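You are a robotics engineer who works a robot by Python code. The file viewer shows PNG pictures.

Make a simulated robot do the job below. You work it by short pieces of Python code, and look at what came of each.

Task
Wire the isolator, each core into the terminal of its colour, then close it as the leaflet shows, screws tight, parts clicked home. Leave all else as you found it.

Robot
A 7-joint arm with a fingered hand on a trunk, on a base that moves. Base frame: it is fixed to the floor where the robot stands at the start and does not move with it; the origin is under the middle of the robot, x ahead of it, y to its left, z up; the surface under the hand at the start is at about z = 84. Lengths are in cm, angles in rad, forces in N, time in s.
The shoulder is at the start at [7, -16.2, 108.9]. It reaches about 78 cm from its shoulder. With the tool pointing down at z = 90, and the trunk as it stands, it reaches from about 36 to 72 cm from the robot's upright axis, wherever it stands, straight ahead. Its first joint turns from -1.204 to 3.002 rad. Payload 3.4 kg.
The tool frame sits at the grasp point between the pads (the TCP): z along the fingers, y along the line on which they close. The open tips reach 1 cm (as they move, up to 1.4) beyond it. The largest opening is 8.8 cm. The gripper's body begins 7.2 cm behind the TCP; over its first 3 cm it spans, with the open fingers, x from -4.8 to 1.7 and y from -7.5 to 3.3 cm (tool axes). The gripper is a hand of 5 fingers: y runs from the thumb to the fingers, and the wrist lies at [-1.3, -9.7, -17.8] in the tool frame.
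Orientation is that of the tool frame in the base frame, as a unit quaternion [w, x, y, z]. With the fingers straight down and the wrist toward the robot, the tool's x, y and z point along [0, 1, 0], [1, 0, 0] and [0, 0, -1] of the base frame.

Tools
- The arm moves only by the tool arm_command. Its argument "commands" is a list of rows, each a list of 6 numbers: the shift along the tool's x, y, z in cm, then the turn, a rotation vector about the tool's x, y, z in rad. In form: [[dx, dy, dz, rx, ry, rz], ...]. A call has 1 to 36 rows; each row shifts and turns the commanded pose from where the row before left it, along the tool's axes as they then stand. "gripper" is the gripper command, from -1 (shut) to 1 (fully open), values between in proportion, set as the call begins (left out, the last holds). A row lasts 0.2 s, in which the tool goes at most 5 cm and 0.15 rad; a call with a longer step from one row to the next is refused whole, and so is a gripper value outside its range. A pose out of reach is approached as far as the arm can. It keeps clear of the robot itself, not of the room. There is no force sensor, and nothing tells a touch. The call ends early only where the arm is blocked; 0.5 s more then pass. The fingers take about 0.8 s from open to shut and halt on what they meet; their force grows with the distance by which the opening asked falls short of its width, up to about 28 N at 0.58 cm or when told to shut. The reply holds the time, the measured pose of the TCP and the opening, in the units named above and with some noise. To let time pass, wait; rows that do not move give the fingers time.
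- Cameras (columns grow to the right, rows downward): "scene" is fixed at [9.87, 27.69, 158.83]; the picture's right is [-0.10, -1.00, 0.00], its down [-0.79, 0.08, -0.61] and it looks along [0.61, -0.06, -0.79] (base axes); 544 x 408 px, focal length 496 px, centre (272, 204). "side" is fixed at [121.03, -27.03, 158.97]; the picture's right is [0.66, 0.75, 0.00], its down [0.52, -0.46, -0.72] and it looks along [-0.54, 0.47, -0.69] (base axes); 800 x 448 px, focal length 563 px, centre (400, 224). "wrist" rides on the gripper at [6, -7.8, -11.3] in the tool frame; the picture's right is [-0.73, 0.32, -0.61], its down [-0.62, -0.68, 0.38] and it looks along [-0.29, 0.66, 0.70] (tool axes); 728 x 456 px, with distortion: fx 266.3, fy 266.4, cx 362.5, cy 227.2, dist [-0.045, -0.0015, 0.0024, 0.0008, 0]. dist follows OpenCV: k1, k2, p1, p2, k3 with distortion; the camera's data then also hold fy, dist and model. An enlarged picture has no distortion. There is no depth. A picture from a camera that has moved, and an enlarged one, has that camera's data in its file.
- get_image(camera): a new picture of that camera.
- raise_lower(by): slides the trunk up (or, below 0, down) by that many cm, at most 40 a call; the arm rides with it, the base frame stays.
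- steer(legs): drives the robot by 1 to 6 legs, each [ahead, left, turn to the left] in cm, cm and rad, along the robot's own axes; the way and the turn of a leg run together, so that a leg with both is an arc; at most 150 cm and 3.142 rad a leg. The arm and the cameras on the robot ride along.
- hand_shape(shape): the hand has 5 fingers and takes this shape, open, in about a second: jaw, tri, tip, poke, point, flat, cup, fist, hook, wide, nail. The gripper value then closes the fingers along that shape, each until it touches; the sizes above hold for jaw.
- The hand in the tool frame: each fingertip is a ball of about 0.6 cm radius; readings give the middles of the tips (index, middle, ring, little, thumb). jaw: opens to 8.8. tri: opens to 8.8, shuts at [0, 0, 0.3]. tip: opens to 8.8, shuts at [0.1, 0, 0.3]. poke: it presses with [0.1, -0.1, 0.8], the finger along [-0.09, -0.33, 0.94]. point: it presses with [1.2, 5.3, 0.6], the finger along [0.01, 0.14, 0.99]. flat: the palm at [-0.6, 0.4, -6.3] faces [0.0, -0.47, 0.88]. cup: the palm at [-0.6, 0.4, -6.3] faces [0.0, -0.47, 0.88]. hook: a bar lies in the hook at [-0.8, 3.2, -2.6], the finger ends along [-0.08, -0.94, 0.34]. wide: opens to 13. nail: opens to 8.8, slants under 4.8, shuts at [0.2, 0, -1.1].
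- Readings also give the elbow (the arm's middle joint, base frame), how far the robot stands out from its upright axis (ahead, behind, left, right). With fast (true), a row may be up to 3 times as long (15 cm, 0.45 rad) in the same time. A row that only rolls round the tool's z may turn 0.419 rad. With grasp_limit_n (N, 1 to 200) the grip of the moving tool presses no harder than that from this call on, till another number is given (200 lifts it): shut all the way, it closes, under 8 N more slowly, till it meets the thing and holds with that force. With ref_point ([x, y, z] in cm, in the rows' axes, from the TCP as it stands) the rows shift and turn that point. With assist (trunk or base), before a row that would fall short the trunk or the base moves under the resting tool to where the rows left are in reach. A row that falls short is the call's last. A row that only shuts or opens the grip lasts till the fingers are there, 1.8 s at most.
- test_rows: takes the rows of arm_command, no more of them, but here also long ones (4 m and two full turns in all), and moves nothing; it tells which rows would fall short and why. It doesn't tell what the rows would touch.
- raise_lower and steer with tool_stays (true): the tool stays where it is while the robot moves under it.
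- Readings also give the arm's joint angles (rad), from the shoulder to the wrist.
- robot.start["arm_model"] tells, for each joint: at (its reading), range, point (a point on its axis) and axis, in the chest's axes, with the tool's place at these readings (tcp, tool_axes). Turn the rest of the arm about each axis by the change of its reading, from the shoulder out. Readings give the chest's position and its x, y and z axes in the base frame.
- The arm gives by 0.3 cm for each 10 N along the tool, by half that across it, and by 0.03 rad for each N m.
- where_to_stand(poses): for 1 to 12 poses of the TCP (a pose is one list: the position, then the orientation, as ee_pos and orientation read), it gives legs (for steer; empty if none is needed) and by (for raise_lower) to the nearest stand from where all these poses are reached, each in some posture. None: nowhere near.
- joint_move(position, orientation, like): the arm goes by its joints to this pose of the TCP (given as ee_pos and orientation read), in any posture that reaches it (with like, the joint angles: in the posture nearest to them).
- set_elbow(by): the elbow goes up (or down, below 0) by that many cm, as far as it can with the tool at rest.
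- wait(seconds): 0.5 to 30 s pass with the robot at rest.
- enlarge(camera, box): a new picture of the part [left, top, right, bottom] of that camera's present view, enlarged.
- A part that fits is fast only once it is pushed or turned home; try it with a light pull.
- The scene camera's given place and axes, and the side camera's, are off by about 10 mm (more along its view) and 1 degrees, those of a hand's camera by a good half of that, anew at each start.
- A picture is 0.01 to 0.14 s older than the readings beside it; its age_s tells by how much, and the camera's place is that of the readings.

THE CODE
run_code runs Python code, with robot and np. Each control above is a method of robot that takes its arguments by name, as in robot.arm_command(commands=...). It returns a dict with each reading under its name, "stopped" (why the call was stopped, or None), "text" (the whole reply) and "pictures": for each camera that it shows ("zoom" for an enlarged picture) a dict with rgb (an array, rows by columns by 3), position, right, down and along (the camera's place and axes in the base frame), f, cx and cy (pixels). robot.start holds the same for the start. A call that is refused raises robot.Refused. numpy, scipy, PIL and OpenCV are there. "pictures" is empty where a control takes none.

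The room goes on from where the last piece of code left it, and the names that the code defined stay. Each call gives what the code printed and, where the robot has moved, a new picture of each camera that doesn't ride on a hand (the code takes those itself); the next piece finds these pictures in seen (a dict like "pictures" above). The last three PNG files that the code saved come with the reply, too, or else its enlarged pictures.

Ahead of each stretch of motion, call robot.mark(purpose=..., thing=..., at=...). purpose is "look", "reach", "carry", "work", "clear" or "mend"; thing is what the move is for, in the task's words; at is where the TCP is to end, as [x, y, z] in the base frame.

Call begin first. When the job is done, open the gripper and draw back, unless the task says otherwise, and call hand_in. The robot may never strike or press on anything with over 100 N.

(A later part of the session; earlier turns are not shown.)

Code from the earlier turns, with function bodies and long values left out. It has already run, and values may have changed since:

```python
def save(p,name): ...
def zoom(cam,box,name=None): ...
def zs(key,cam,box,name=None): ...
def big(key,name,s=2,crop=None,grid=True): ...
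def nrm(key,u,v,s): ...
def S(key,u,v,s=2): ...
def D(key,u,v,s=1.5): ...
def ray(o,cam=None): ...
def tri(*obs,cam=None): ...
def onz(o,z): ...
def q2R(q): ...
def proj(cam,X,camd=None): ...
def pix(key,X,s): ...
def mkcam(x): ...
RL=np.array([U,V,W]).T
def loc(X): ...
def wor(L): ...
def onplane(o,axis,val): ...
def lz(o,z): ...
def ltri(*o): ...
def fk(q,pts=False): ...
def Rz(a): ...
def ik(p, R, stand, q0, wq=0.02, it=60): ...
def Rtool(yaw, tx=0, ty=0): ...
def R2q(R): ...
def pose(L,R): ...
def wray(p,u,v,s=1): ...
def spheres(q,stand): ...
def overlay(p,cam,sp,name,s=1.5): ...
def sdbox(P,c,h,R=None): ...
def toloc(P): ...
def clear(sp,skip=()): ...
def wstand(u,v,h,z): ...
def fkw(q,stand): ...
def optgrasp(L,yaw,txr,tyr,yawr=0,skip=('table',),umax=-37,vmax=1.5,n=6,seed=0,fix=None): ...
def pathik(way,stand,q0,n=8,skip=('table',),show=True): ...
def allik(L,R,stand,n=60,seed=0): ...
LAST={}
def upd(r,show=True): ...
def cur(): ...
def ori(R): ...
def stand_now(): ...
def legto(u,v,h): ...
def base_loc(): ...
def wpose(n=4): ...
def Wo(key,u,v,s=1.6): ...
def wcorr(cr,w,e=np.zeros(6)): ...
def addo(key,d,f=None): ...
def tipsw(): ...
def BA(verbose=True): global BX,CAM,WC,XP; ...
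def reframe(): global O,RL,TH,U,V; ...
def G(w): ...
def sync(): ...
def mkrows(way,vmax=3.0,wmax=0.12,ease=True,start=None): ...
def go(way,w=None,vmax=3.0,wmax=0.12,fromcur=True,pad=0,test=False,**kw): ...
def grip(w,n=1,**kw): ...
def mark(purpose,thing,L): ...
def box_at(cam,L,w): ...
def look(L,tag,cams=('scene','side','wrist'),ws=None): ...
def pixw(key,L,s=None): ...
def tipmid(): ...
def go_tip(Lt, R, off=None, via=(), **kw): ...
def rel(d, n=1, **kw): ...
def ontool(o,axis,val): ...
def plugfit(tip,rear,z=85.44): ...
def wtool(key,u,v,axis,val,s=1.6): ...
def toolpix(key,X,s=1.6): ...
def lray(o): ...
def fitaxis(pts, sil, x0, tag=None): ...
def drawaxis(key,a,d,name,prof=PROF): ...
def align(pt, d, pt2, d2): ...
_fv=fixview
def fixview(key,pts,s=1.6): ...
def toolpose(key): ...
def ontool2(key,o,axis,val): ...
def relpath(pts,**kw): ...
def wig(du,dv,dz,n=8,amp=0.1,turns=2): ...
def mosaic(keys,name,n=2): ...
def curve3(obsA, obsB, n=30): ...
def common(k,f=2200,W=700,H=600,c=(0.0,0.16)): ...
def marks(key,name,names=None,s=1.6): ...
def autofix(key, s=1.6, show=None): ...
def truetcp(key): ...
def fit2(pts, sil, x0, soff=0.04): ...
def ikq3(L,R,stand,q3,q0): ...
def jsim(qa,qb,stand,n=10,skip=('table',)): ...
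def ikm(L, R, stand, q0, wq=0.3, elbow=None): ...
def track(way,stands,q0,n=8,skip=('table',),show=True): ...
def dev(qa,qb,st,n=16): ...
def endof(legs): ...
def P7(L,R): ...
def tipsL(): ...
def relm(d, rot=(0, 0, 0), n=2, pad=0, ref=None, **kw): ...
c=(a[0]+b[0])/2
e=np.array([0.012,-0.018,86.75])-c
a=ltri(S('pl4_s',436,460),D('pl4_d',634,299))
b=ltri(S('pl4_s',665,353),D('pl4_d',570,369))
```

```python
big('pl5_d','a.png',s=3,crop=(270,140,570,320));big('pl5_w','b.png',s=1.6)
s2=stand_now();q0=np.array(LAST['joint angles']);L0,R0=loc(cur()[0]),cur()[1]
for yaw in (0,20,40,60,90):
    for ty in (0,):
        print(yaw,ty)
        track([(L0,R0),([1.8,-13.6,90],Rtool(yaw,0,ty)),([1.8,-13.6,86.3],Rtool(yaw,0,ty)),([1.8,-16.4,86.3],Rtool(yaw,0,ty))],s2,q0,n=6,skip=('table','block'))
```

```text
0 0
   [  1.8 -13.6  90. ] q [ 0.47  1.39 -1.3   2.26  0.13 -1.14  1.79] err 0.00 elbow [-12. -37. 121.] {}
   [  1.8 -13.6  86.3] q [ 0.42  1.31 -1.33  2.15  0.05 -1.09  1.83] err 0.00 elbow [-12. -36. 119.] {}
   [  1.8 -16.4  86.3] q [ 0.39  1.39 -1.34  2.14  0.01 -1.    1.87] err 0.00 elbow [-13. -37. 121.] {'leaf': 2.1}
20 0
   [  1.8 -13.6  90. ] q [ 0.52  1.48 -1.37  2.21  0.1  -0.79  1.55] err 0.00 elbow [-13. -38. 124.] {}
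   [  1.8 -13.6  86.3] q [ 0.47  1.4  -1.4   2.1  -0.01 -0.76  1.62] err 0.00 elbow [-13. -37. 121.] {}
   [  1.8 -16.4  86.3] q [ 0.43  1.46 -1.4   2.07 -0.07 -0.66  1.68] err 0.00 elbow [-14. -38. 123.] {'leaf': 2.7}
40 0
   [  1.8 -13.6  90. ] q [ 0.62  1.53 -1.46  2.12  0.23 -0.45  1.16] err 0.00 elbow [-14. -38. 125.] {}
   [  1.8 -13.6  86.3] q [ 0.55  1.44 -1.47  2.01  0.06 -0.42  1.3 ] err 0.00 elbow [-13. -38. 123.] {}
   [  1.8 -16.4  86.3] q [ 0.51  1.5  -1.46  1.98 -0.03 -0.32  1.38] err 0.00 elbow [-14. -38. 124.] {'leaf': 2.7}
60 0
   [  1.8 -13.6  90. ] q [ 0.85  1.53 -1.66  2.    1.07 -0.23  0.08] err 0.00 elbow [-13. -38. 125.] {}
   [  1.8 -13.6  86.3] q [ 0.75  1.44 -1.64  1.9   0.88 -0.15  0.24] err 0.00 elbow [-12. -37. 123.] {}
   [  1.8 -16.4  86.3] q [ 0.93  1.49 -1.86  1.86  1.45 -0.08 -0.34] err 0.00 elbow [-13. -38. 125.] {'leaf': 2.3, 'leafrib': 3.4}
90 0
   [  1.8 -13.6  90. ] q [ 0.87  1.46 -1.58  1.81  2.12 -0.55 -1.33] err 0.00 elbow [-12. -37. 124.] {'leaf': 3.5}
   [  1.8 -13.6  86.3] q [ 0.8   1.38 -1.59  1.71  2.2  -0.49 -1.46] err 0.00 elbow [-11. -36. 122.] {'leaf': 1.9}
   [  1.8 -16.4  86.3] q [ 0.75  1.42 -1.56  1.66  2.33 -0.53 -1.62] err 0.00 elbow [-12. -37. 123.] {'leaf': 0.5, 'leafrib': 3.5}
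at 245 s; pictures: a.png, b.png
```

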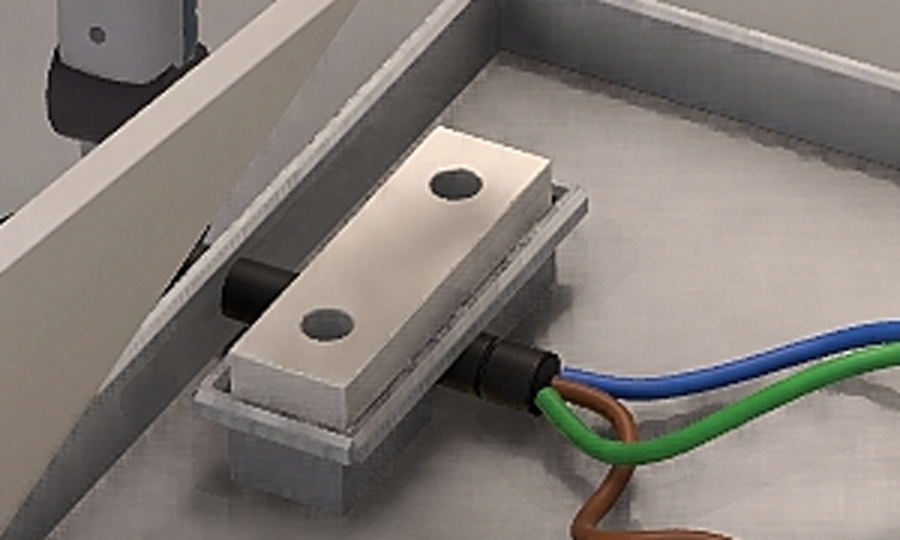

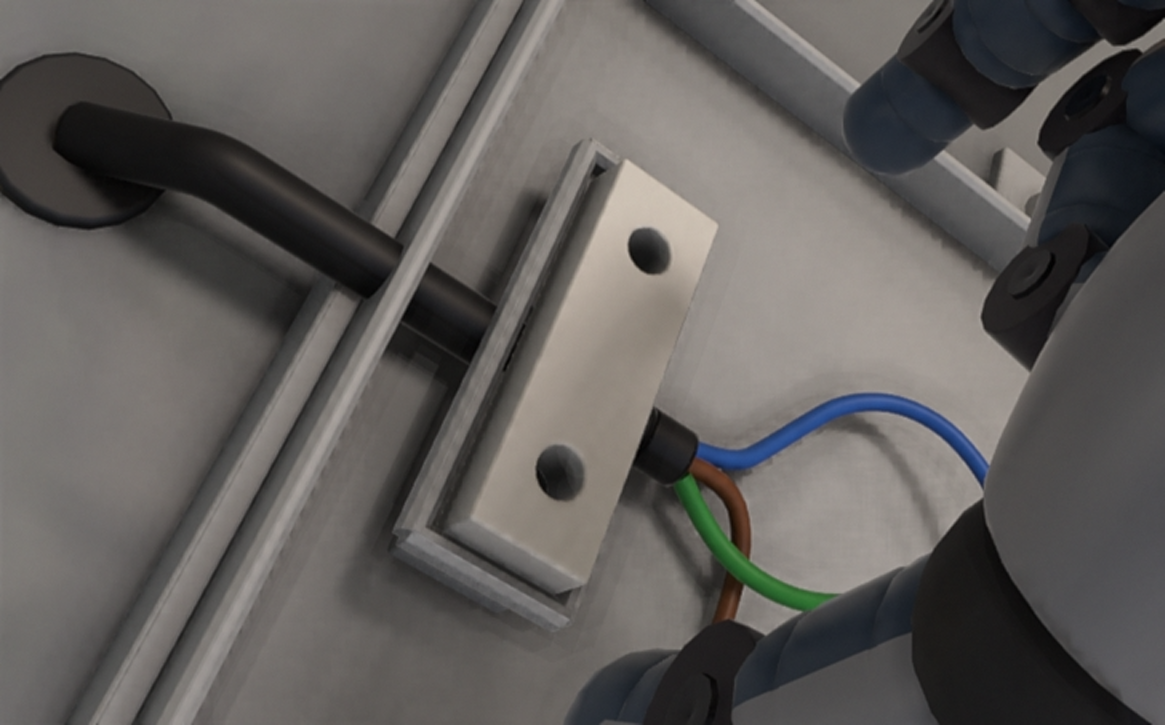

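```python
hL=ltri(S('pl5_s',442,457),D('pl5_d',422,201.7,s=1));hR=ltri(S('pl5_s',669,350),D('pl5_d',379.3,248,s=1));print(hL,hR)
scr1=np.array([1.81,-13.58,86.0]);scr2=np.array([1.82,-16.36,86.0])
mark('reach','screw',scr1+[0,0,0.25])
Rs=Rtool(25,0,0)
go([([1.2,-8,90.5],Rtool(42,0,0)),(scr1+[0,0,2.0],Rs)],w=2.0,vmax=2.5,pad=2)
look(scr1+[0,0,0.5],'s1a',ws={'wrist':130})
print(tipsL()[[0,4]],LAST['fingertips'])
```

```text
(array([ 0.062,  1.525, 86.778]), np.float64(0.003)) (array([ 0.069, -1.657, 86.792]), np.float64(0.0))
t 248.3 stop None L [  1.837 -13.415  88.023] ori [24.9  0.  -0.3] grip 1.9 q [ 0.45  1.45 -1.34  2.15  0.05 -0.71  1.5 ] elb [-13. -37. 122.]
[[  3.369 -12.751  87.702]
 [  0.309 -14.114  87.753]] [[-0.04, 1.67, 0.32], [-0.66, -0.31, -3.99], [-2.16, -0.55, -4.63], [-3.1, -0.74, -5.21], [0.01, -1.68, 0.27]]
at 248 s; pictures: scene, side, a.png, b.png, c.png
```

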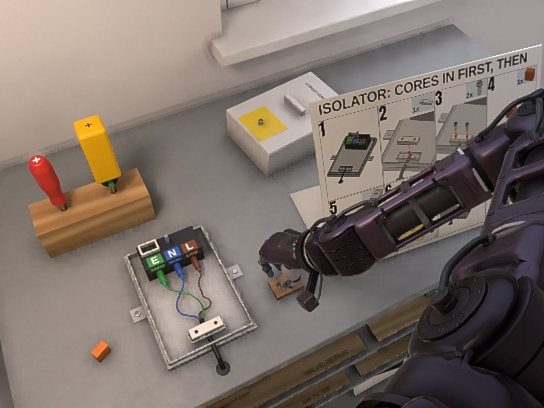

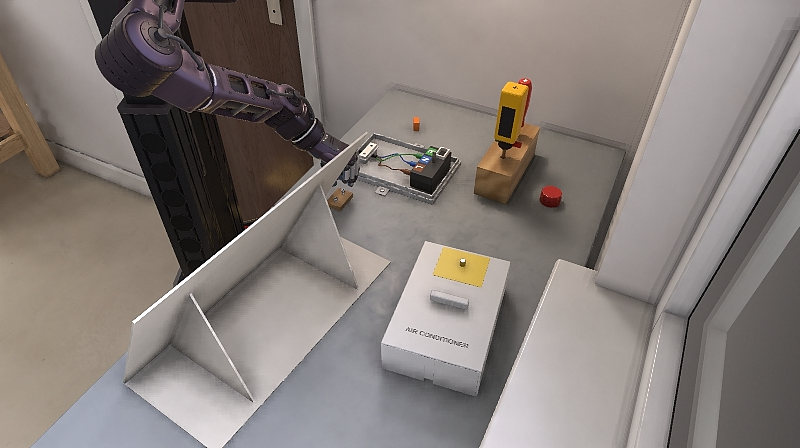

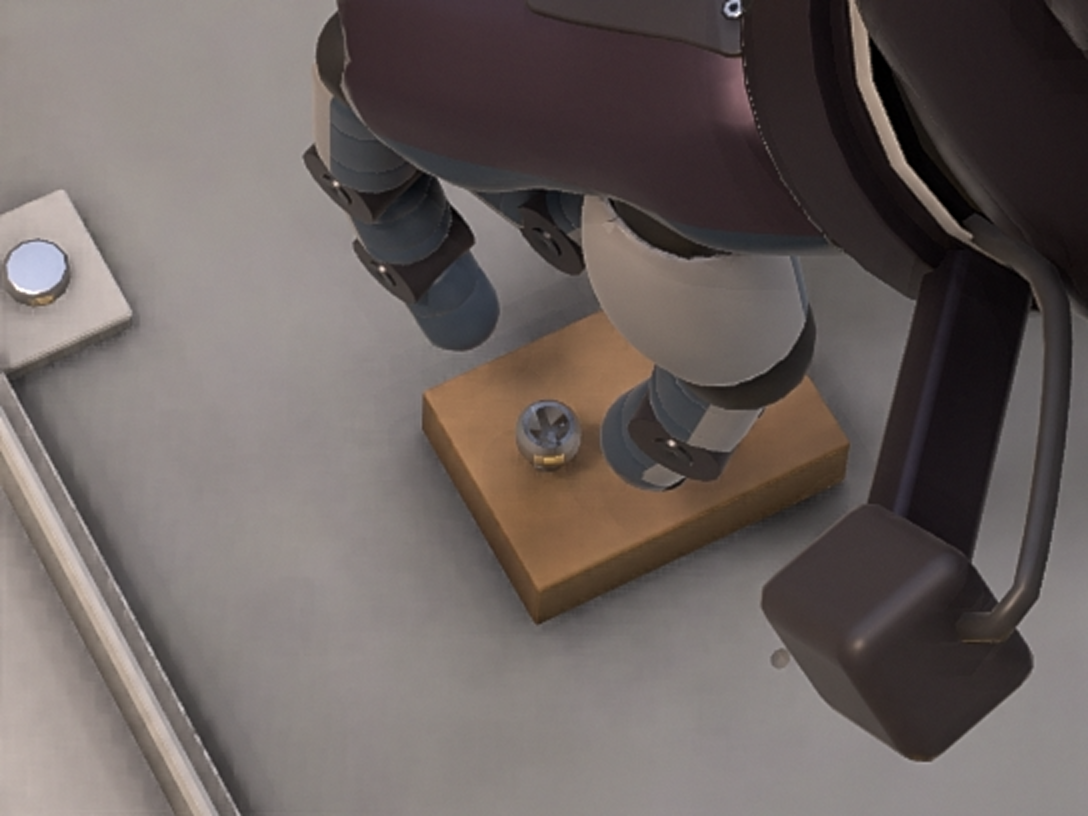

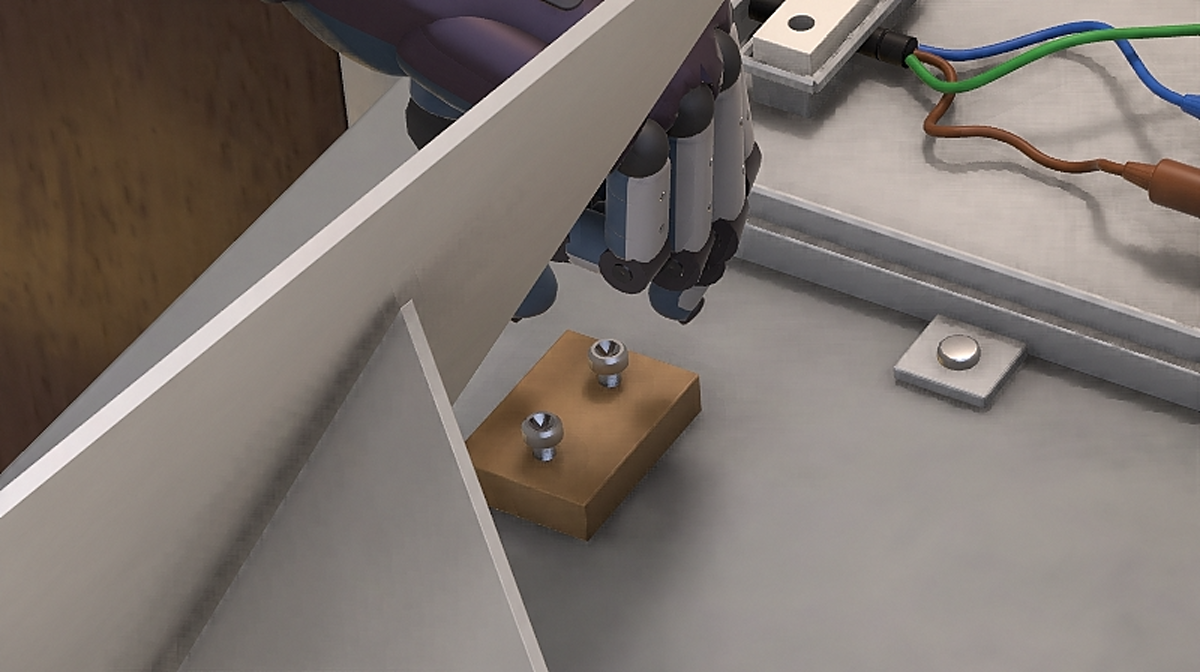

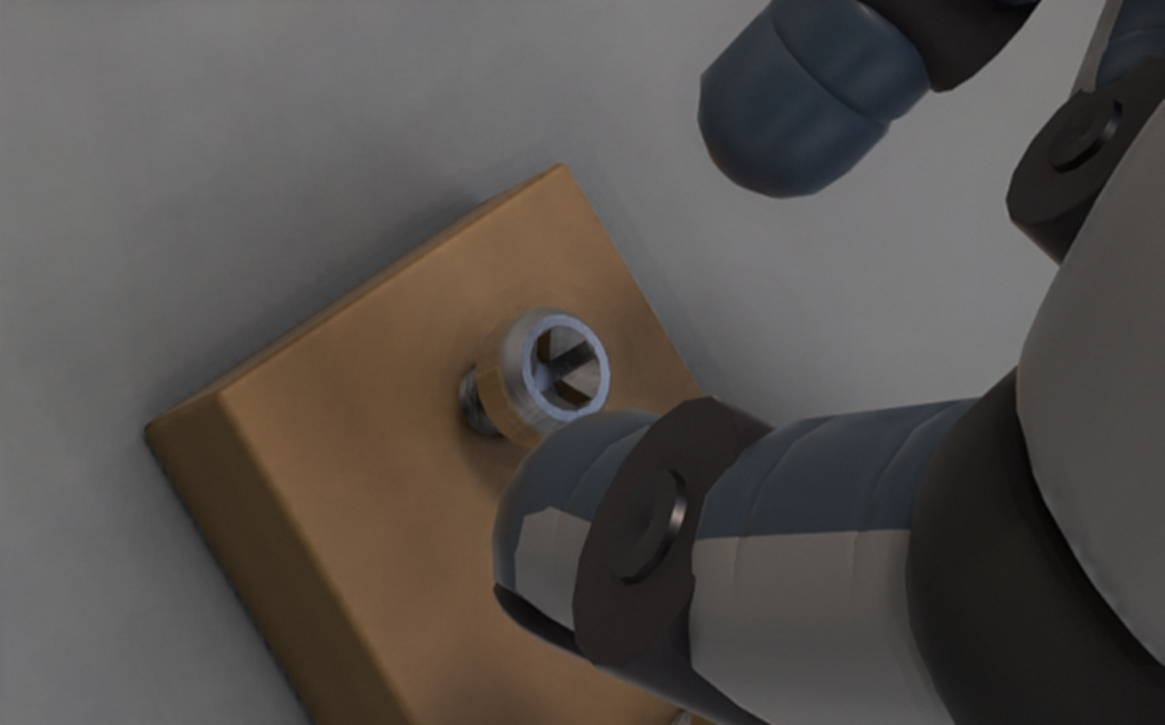

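```python
a=ltri(S('s1a_s',547,422),D('s1a_d',607,349));print('top',a)
XP['scr1']=wor(a[0]);print(pixw('s1a_w',a[0]),pixw('s1a_w',loc(XP['scb1'])))
_fv('s1a_w',{'scr1':(566,366),'scb1':(564,164)},1.6)
i=ltri(S('s1a_s',459,310),D('s1a_d',674,295));t=ltri(S('s1a_s',649,440),D('s1a_d',530,288));print(i,t)
i2=ltri(S('s1a_s',459,310),D('s1a_d',674,295),Wo('s1a_w',784,112));t2=ltri(S('s1a_s',649,440),D('s1a_d',530,288),Wo('s1a_w',610,528));print(i2,t2,(i2[0]+t2[0])/2)
print(truetcp('s1a_w'))
# height of the head's side from the wrist view
for px in ((482,352),(505,330),(500,425),(520,405)):
    c,d=lray(Wo('s1a_w',*px));o=c[:2]-a[0][:2];A=d[:2]@d[:2];Bq=2*o@d[:2];C=o@o-0.465**2;D_=Bq*Bq-4*A*C
    print(px,(c+d*(-Bq-np.sqrt(max(D_,0)))/2/A).round(2),D_>0)
```

```text
top (array([  1.817, -13.601,  86.27 ]), np.float64(0.022))
[573. 380.] [567. 173.]
view fix [-0.018 -0.07   0.008] res [ 0.8  1.  -0.7 -0.7]
(array([  3.199, -12.887,  87.818]), np.float64(0.003)) (array([  0.259, -14.214,  87.873]), np.float64(0.038))
(array([  3.207, -12.877,  87.835]), np.float64(0.034)) (array([  0.257, -14.214,  87.871]), np.float64(0.038)) [  1.732 -13.545  87.853]
[  1.834 -13.515  88.186]
(482, 352) [  1.55 -13.22  85.9 ] True
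(505, 330) [  1.66 -13.16  86.11] True
(500, 425) [  1.36 -13.68  85.92] True
(520, 405) [  1.35 -13.6   86.24] True
at 248 s; pictures: none, as the robot has not moved
```

```python
relm([0.085,-0.056,-1.76],n=3,pad=1)
look(scr1+[0,0,0.5],'s1b',ws={'wrist':130})
print(tipsL()[[0,4]],LAST['fingertips'])
```

```text
t 249.4 stop None L [  1.861 -13.673  86.333] ori [25.   0.  -0.6] grip 1.9 q [ 0.42  1.41 -1.35  2.1  -0.   -0.69  1.53] elb [-13. -37. 121.]
[[  3.393 -13.008  86.013]
 [  0.335 -14.376  86.063]] [[-0.04, 1.67, 0.32], [-0.66, -0.31, -3.99], [-2.16, -0.55, -4.63], [-3.1, -0.74, -5.21], [0.01, -1.68, 0.27]]
at 249 s; pictures: scene, side, a.png, b.png, c.png
```

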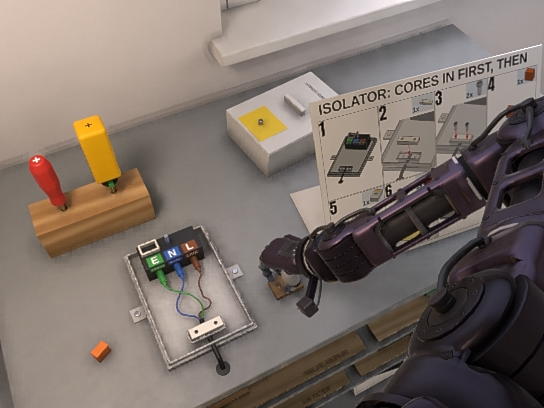

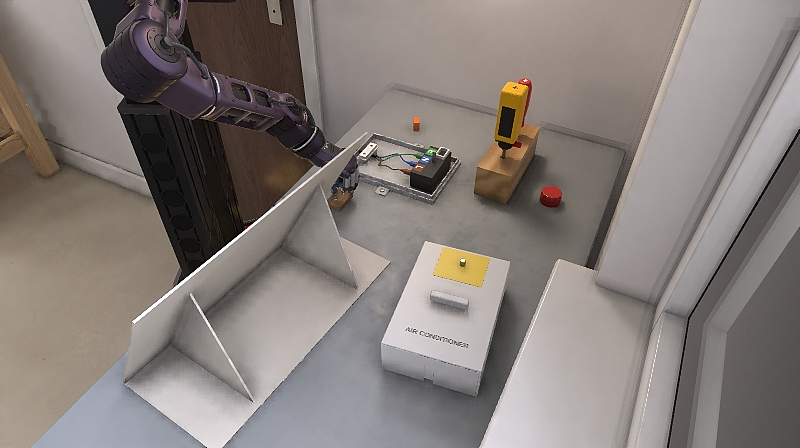

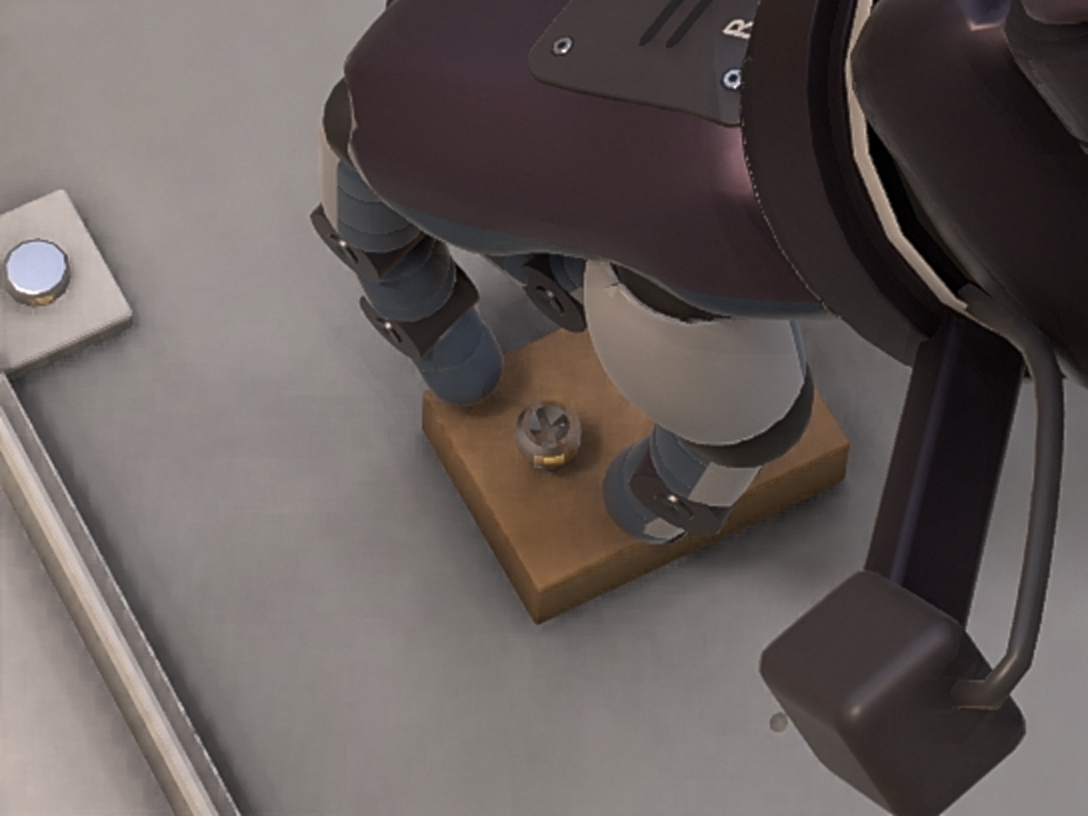

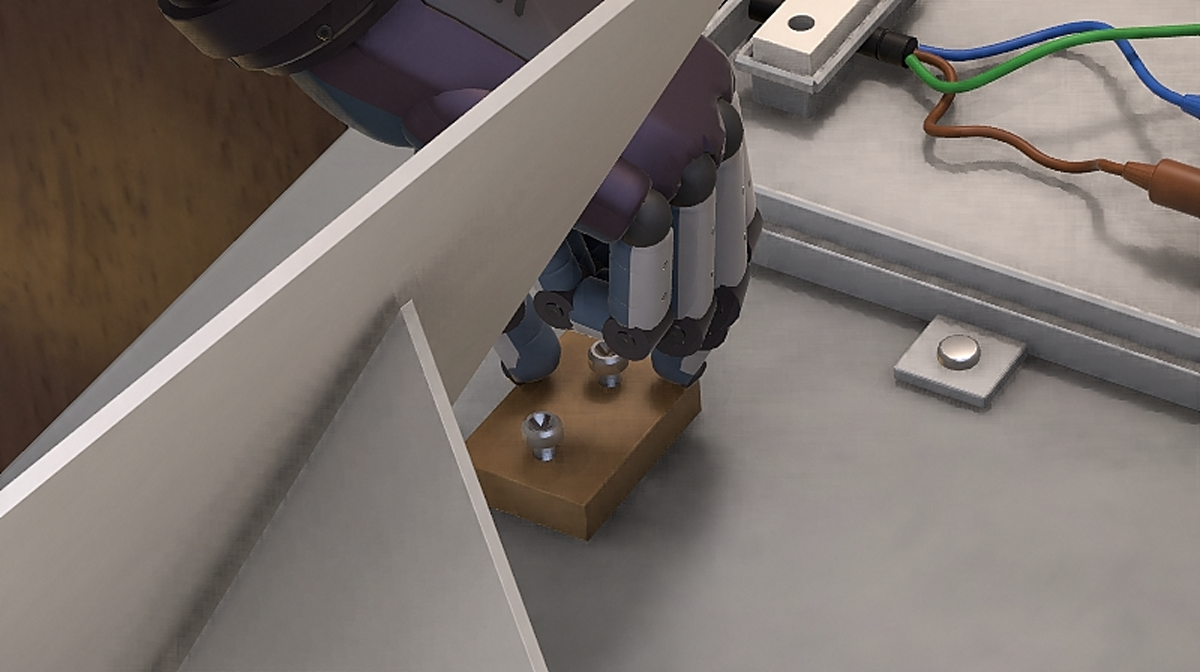

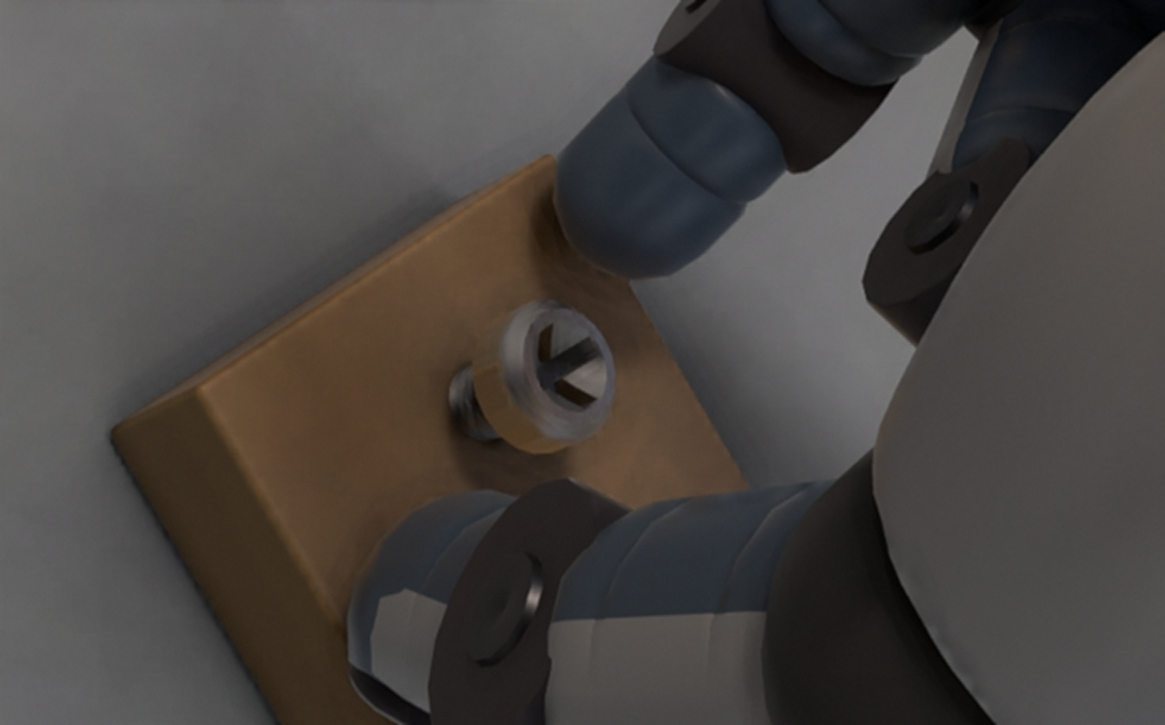

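```python
_fv('s1b_w',{'scr1':(569,364),'scb1':(553,155)},1.6)
i2=ltri(S('s1b_s',463,365),D('s1b_d',677,360),Wo('s1b_w',640,192));t2=ltri(S('s1b_s',651,494),D('s1b_d',532,354),Wo('s1b_w',465,608));print(i2,t2,(i2[0]+t2[0])/2)
print(truetcp('s1b_w'))
p,R=toolpose('s1b_w');print('screw in tool',R.T@RL@(loc(XP['scr1'])-truetcp('s1b_w')), 'tipmid in tool',R.T@RL@((i2[0]+t2[0])/2-truetcp('s1b_w')))
```

```text
view fix [-0.04  -0.044 -0.018] res [ 1.3  0.7 -1.6 -0.4]
(array([  3.261, -13.013,  86.082]), np.float64(0.035)) (array([  0.289, -14.37 ,  86.107]), np.float64(0.02)) [  1.775 -13.692  86.094]
[  1.832 -13.652  86.487]
screw in tool [0.055 0.008 0.216] tipmid in tool [-0.008 -0.069  0.393]
at 249 s; pictures: none, as the robot has not moved
```

```python
relm([0.04,0.09,-0.02],n=1)
grip(0.2,grasp_limit_n=5)
look(scr1+[0,0,0.5],'s1c',ws={'wrist':130})
```

```text
t 250.1 stop None L [  1.904 -13.594  86.313] ori [25.   0.  -0.6] grip 1.9 q [ 0.42  1.41 -1.35  2.1   0.   -0.69  1.53] elb [-13. -37. 121.]
t 250.9 stop None L [  1.958 -13.594  86.333] ori [25.   0.  -0.6] grip 0.43 q [ 0.43  1.41 -1.35  2.1   0.   -0.69  1.52] elb [-13. -37. 122.]
tips [[2.78, -13.15, 85.9], [1.04, -14.04, 86.02]] [0.06, 0.93, 0.43] [-0.01, -1.02, 0.31]
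at 251 s; pictures: scene, side, a.png, b.png, c.png
```

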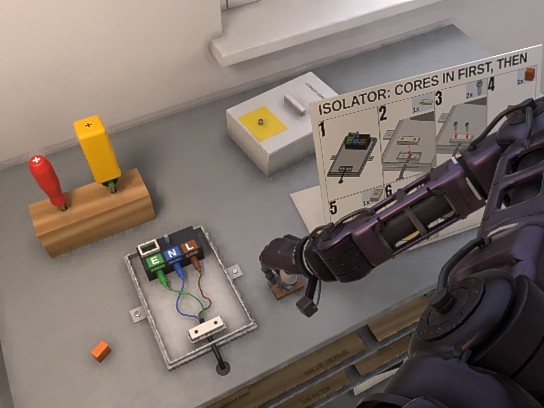

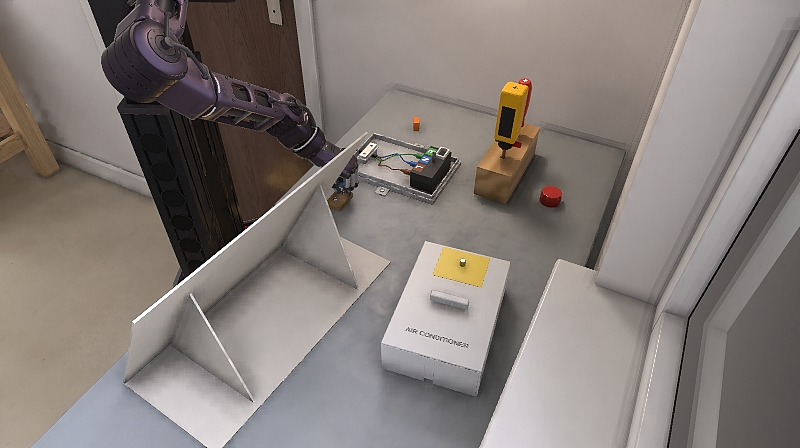

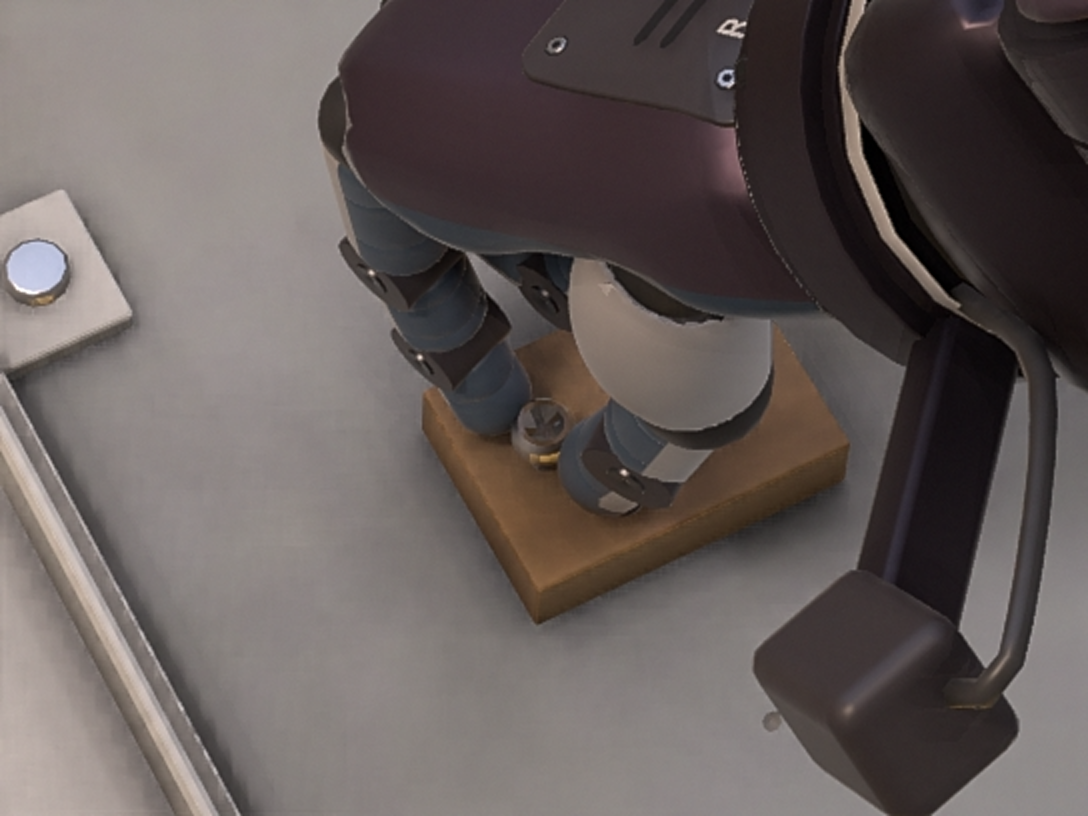

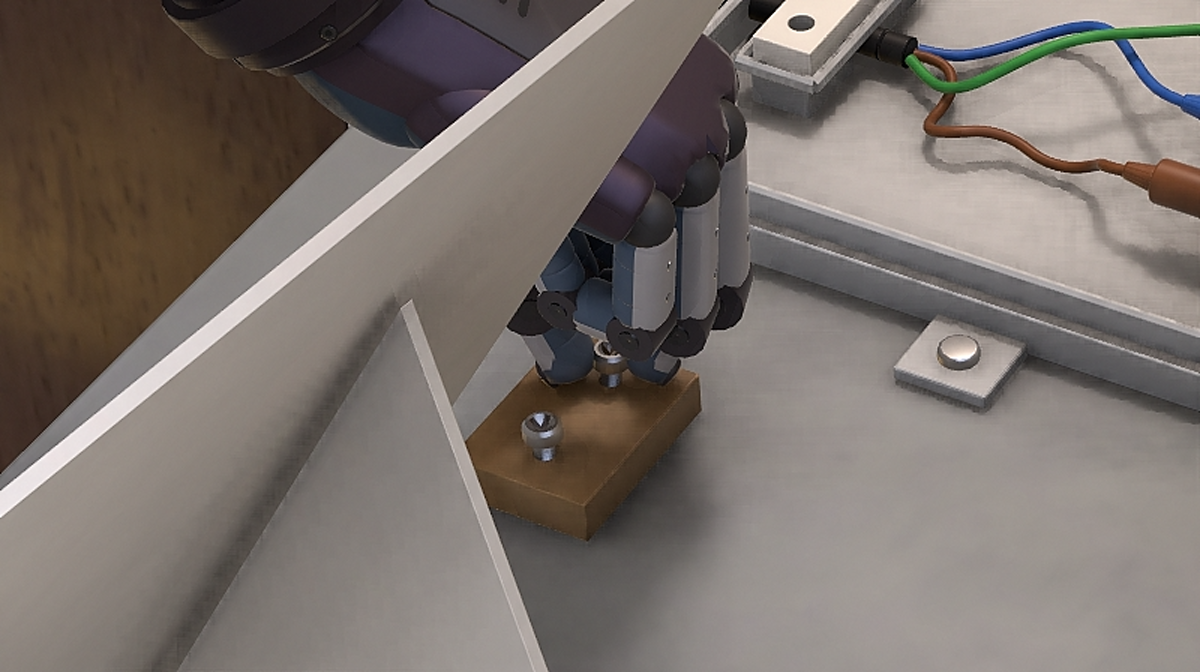

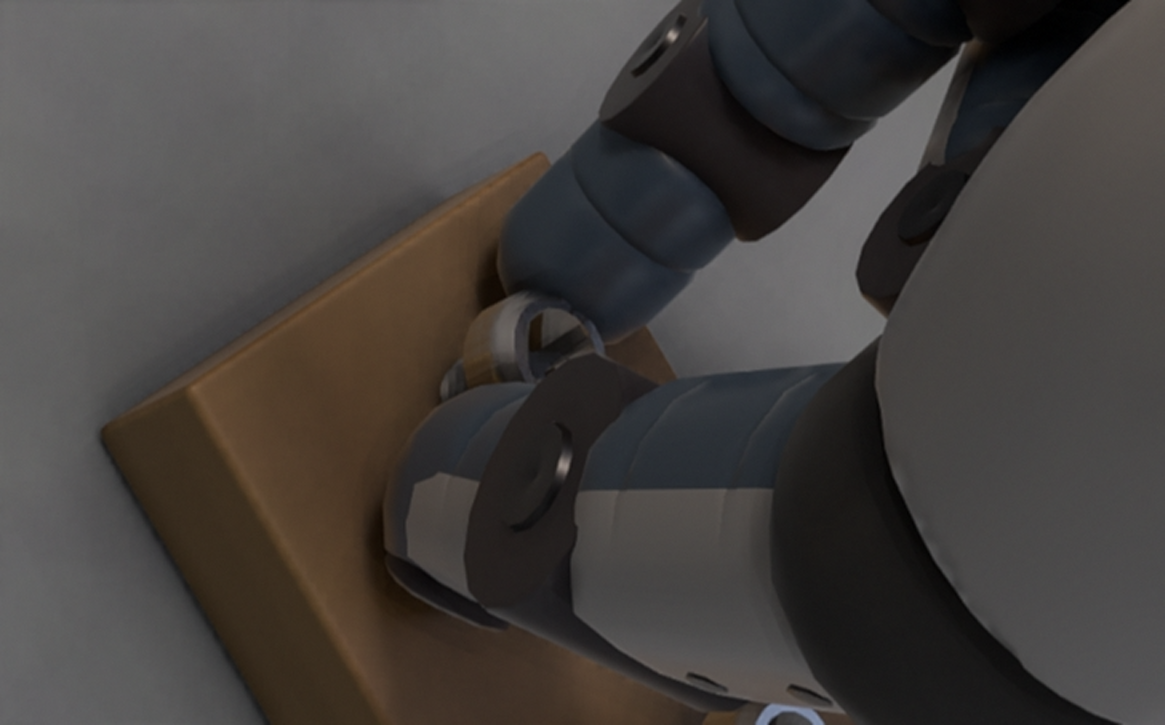

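```python
mark('carry','screw',[0.06,1.53,87.8])
relpath([[0,0,0.3],[0,0,0.7],[0,0,1.2],[0,0,1.8],[0,0,2.3]])
look(scr1+[0,0,1.5],'s1d',ws={'wrist':130})
print(LAST['fingertips'])
```

```text
t 252.3 stop None L [  1.906 -13.562  88.523] ori [25.   0.  -0.6] grip 0.56 q [ 0.45  1.46 -1.33  2.17  0.06 -0.71  1.49] elb [-13. -38. 123.]
[[0.0, 0.73, 0.29], [-0.68, -0.22, -4.74], [-2.07, -0.47, -5.27], [-2.99, -0.5, -5.75], [-0.04, -0.93, 0.17]]
at 252 s; pictures: scene, side, a.png, b.png, c.png
```

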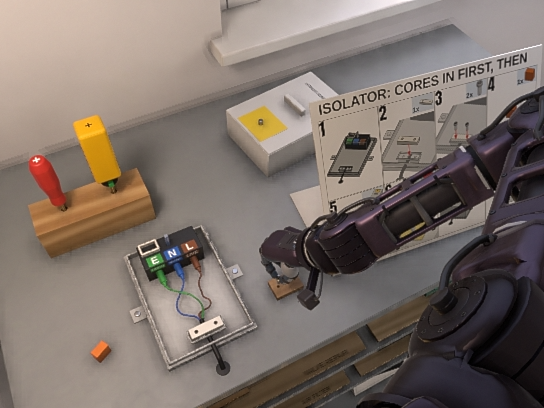

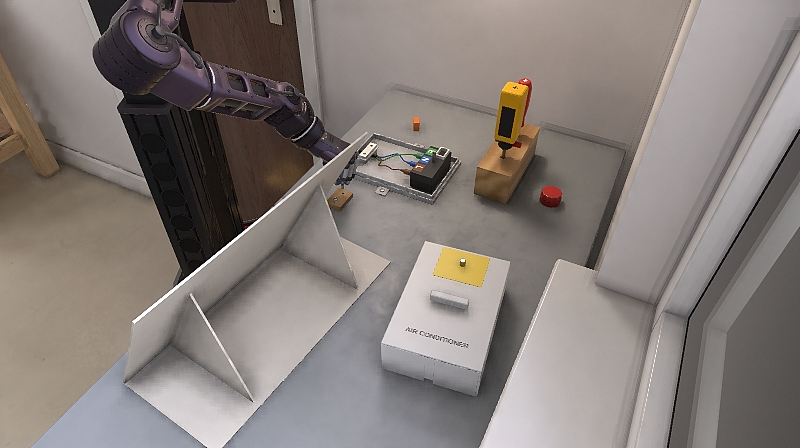

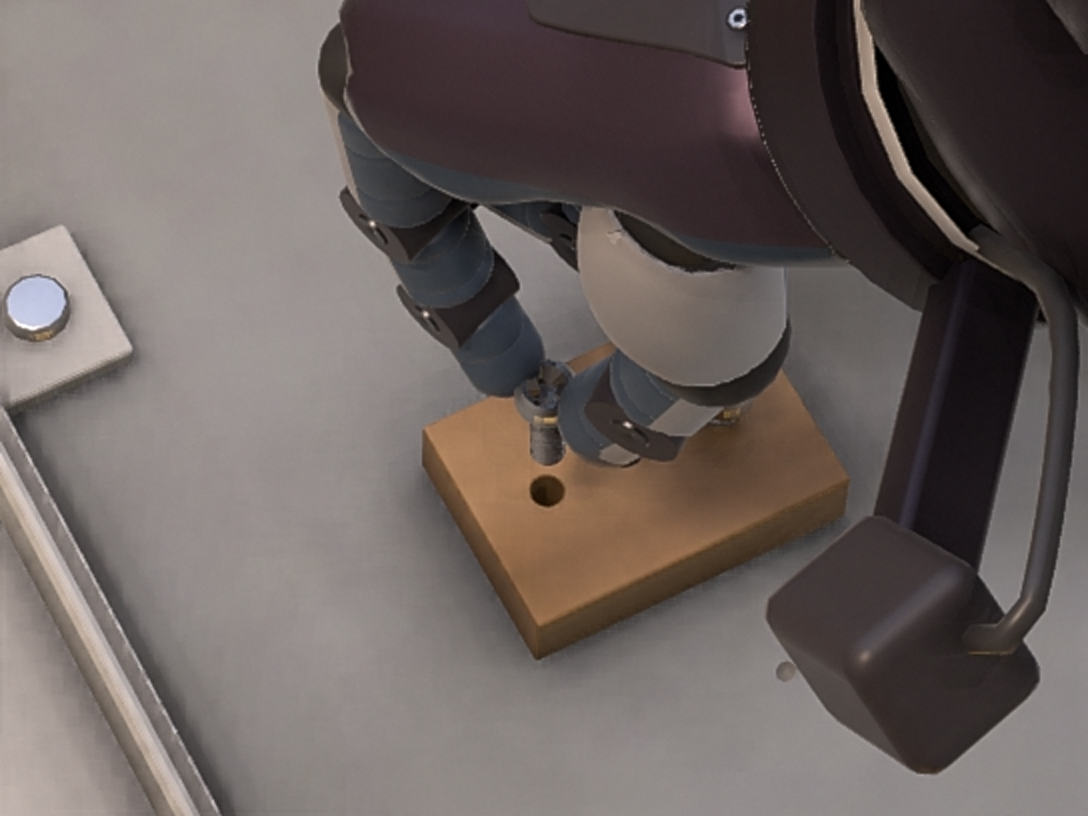

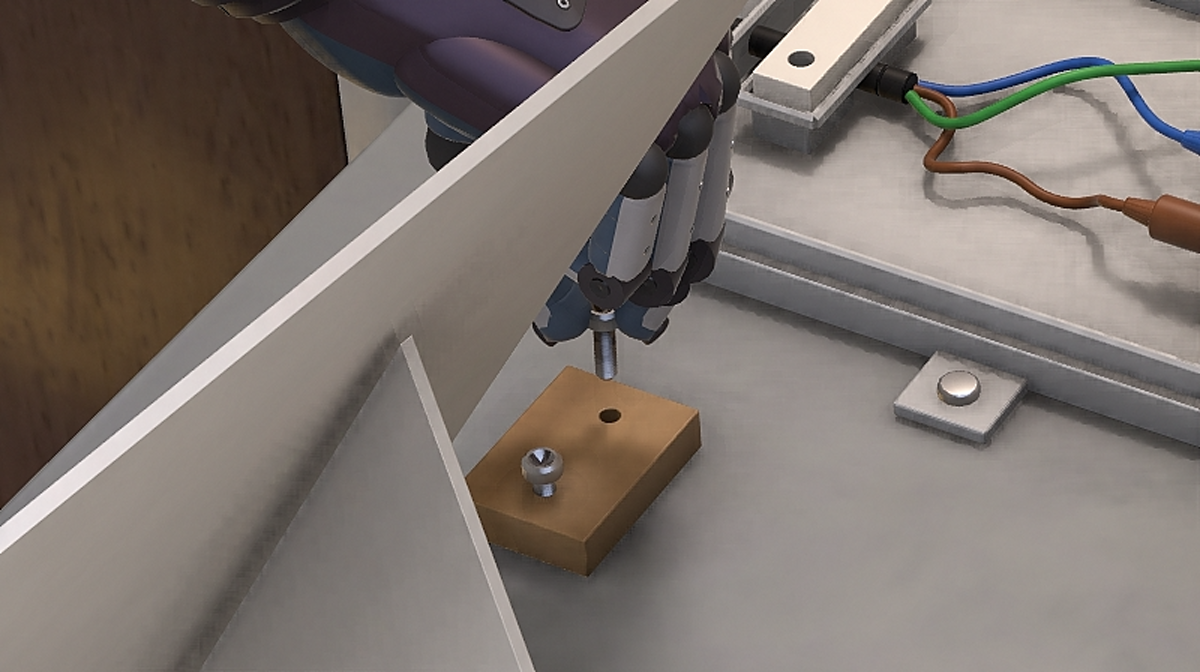

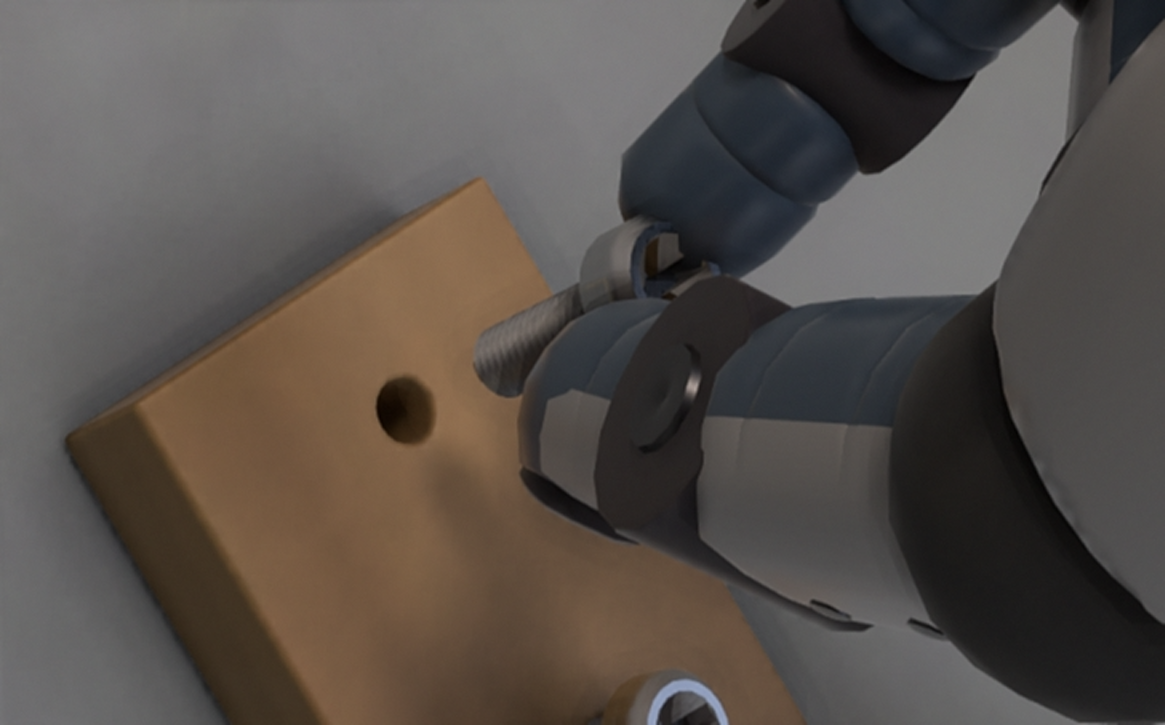

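```python
tp=ltri(S('s1d_s',548,449),D('s1d_d',607,373));hd=ltri(S('s1d_s',545,384),D('s1d_d',602,311));print(tp,hd)
print('hole',ltri(S('s1d_s',547,490),D('s1d_d',610,415)))
p,R=cur();offs=R.T@(wor(tp[0])-p);print(offs)
Rp=Rtool(75,0,-0.3)
T=hL[0]+[0,0,0.6]-RL.T@Rp@offs
go([([1.6,-10,90.0],Rtool(35,0,-0.3)),(T+[0,-1,0.5],Rtool(72,0,-0.3)),(T,Rp,1.0)],vmax=2.5,pad=1)
look(hL[0]+[0,0,1],'s1e',ws={'wrist':130})
```

```text
(array([  1.802, -13.575,  86.583]), np.float64(0.001)) (array([  1.834, -13.533,  88.363]), np.float64(0.048))
hole (array([  1.802, -13.6  ,  85.371]), np.float64(0.001))
[ 0.053 -0.1    1.939]
t 254.9 stop None L [-0.007  1.564 89.343] ori [75.1 -0.1 -0.1] grip 0.56 q [ 0.92  1.14 -1.6   2.04  0.85 -0.53  0.26] elb [ -6. -31. 119.]
at 255 s; pictures: scene, side, a.png, b.png, c.png
```

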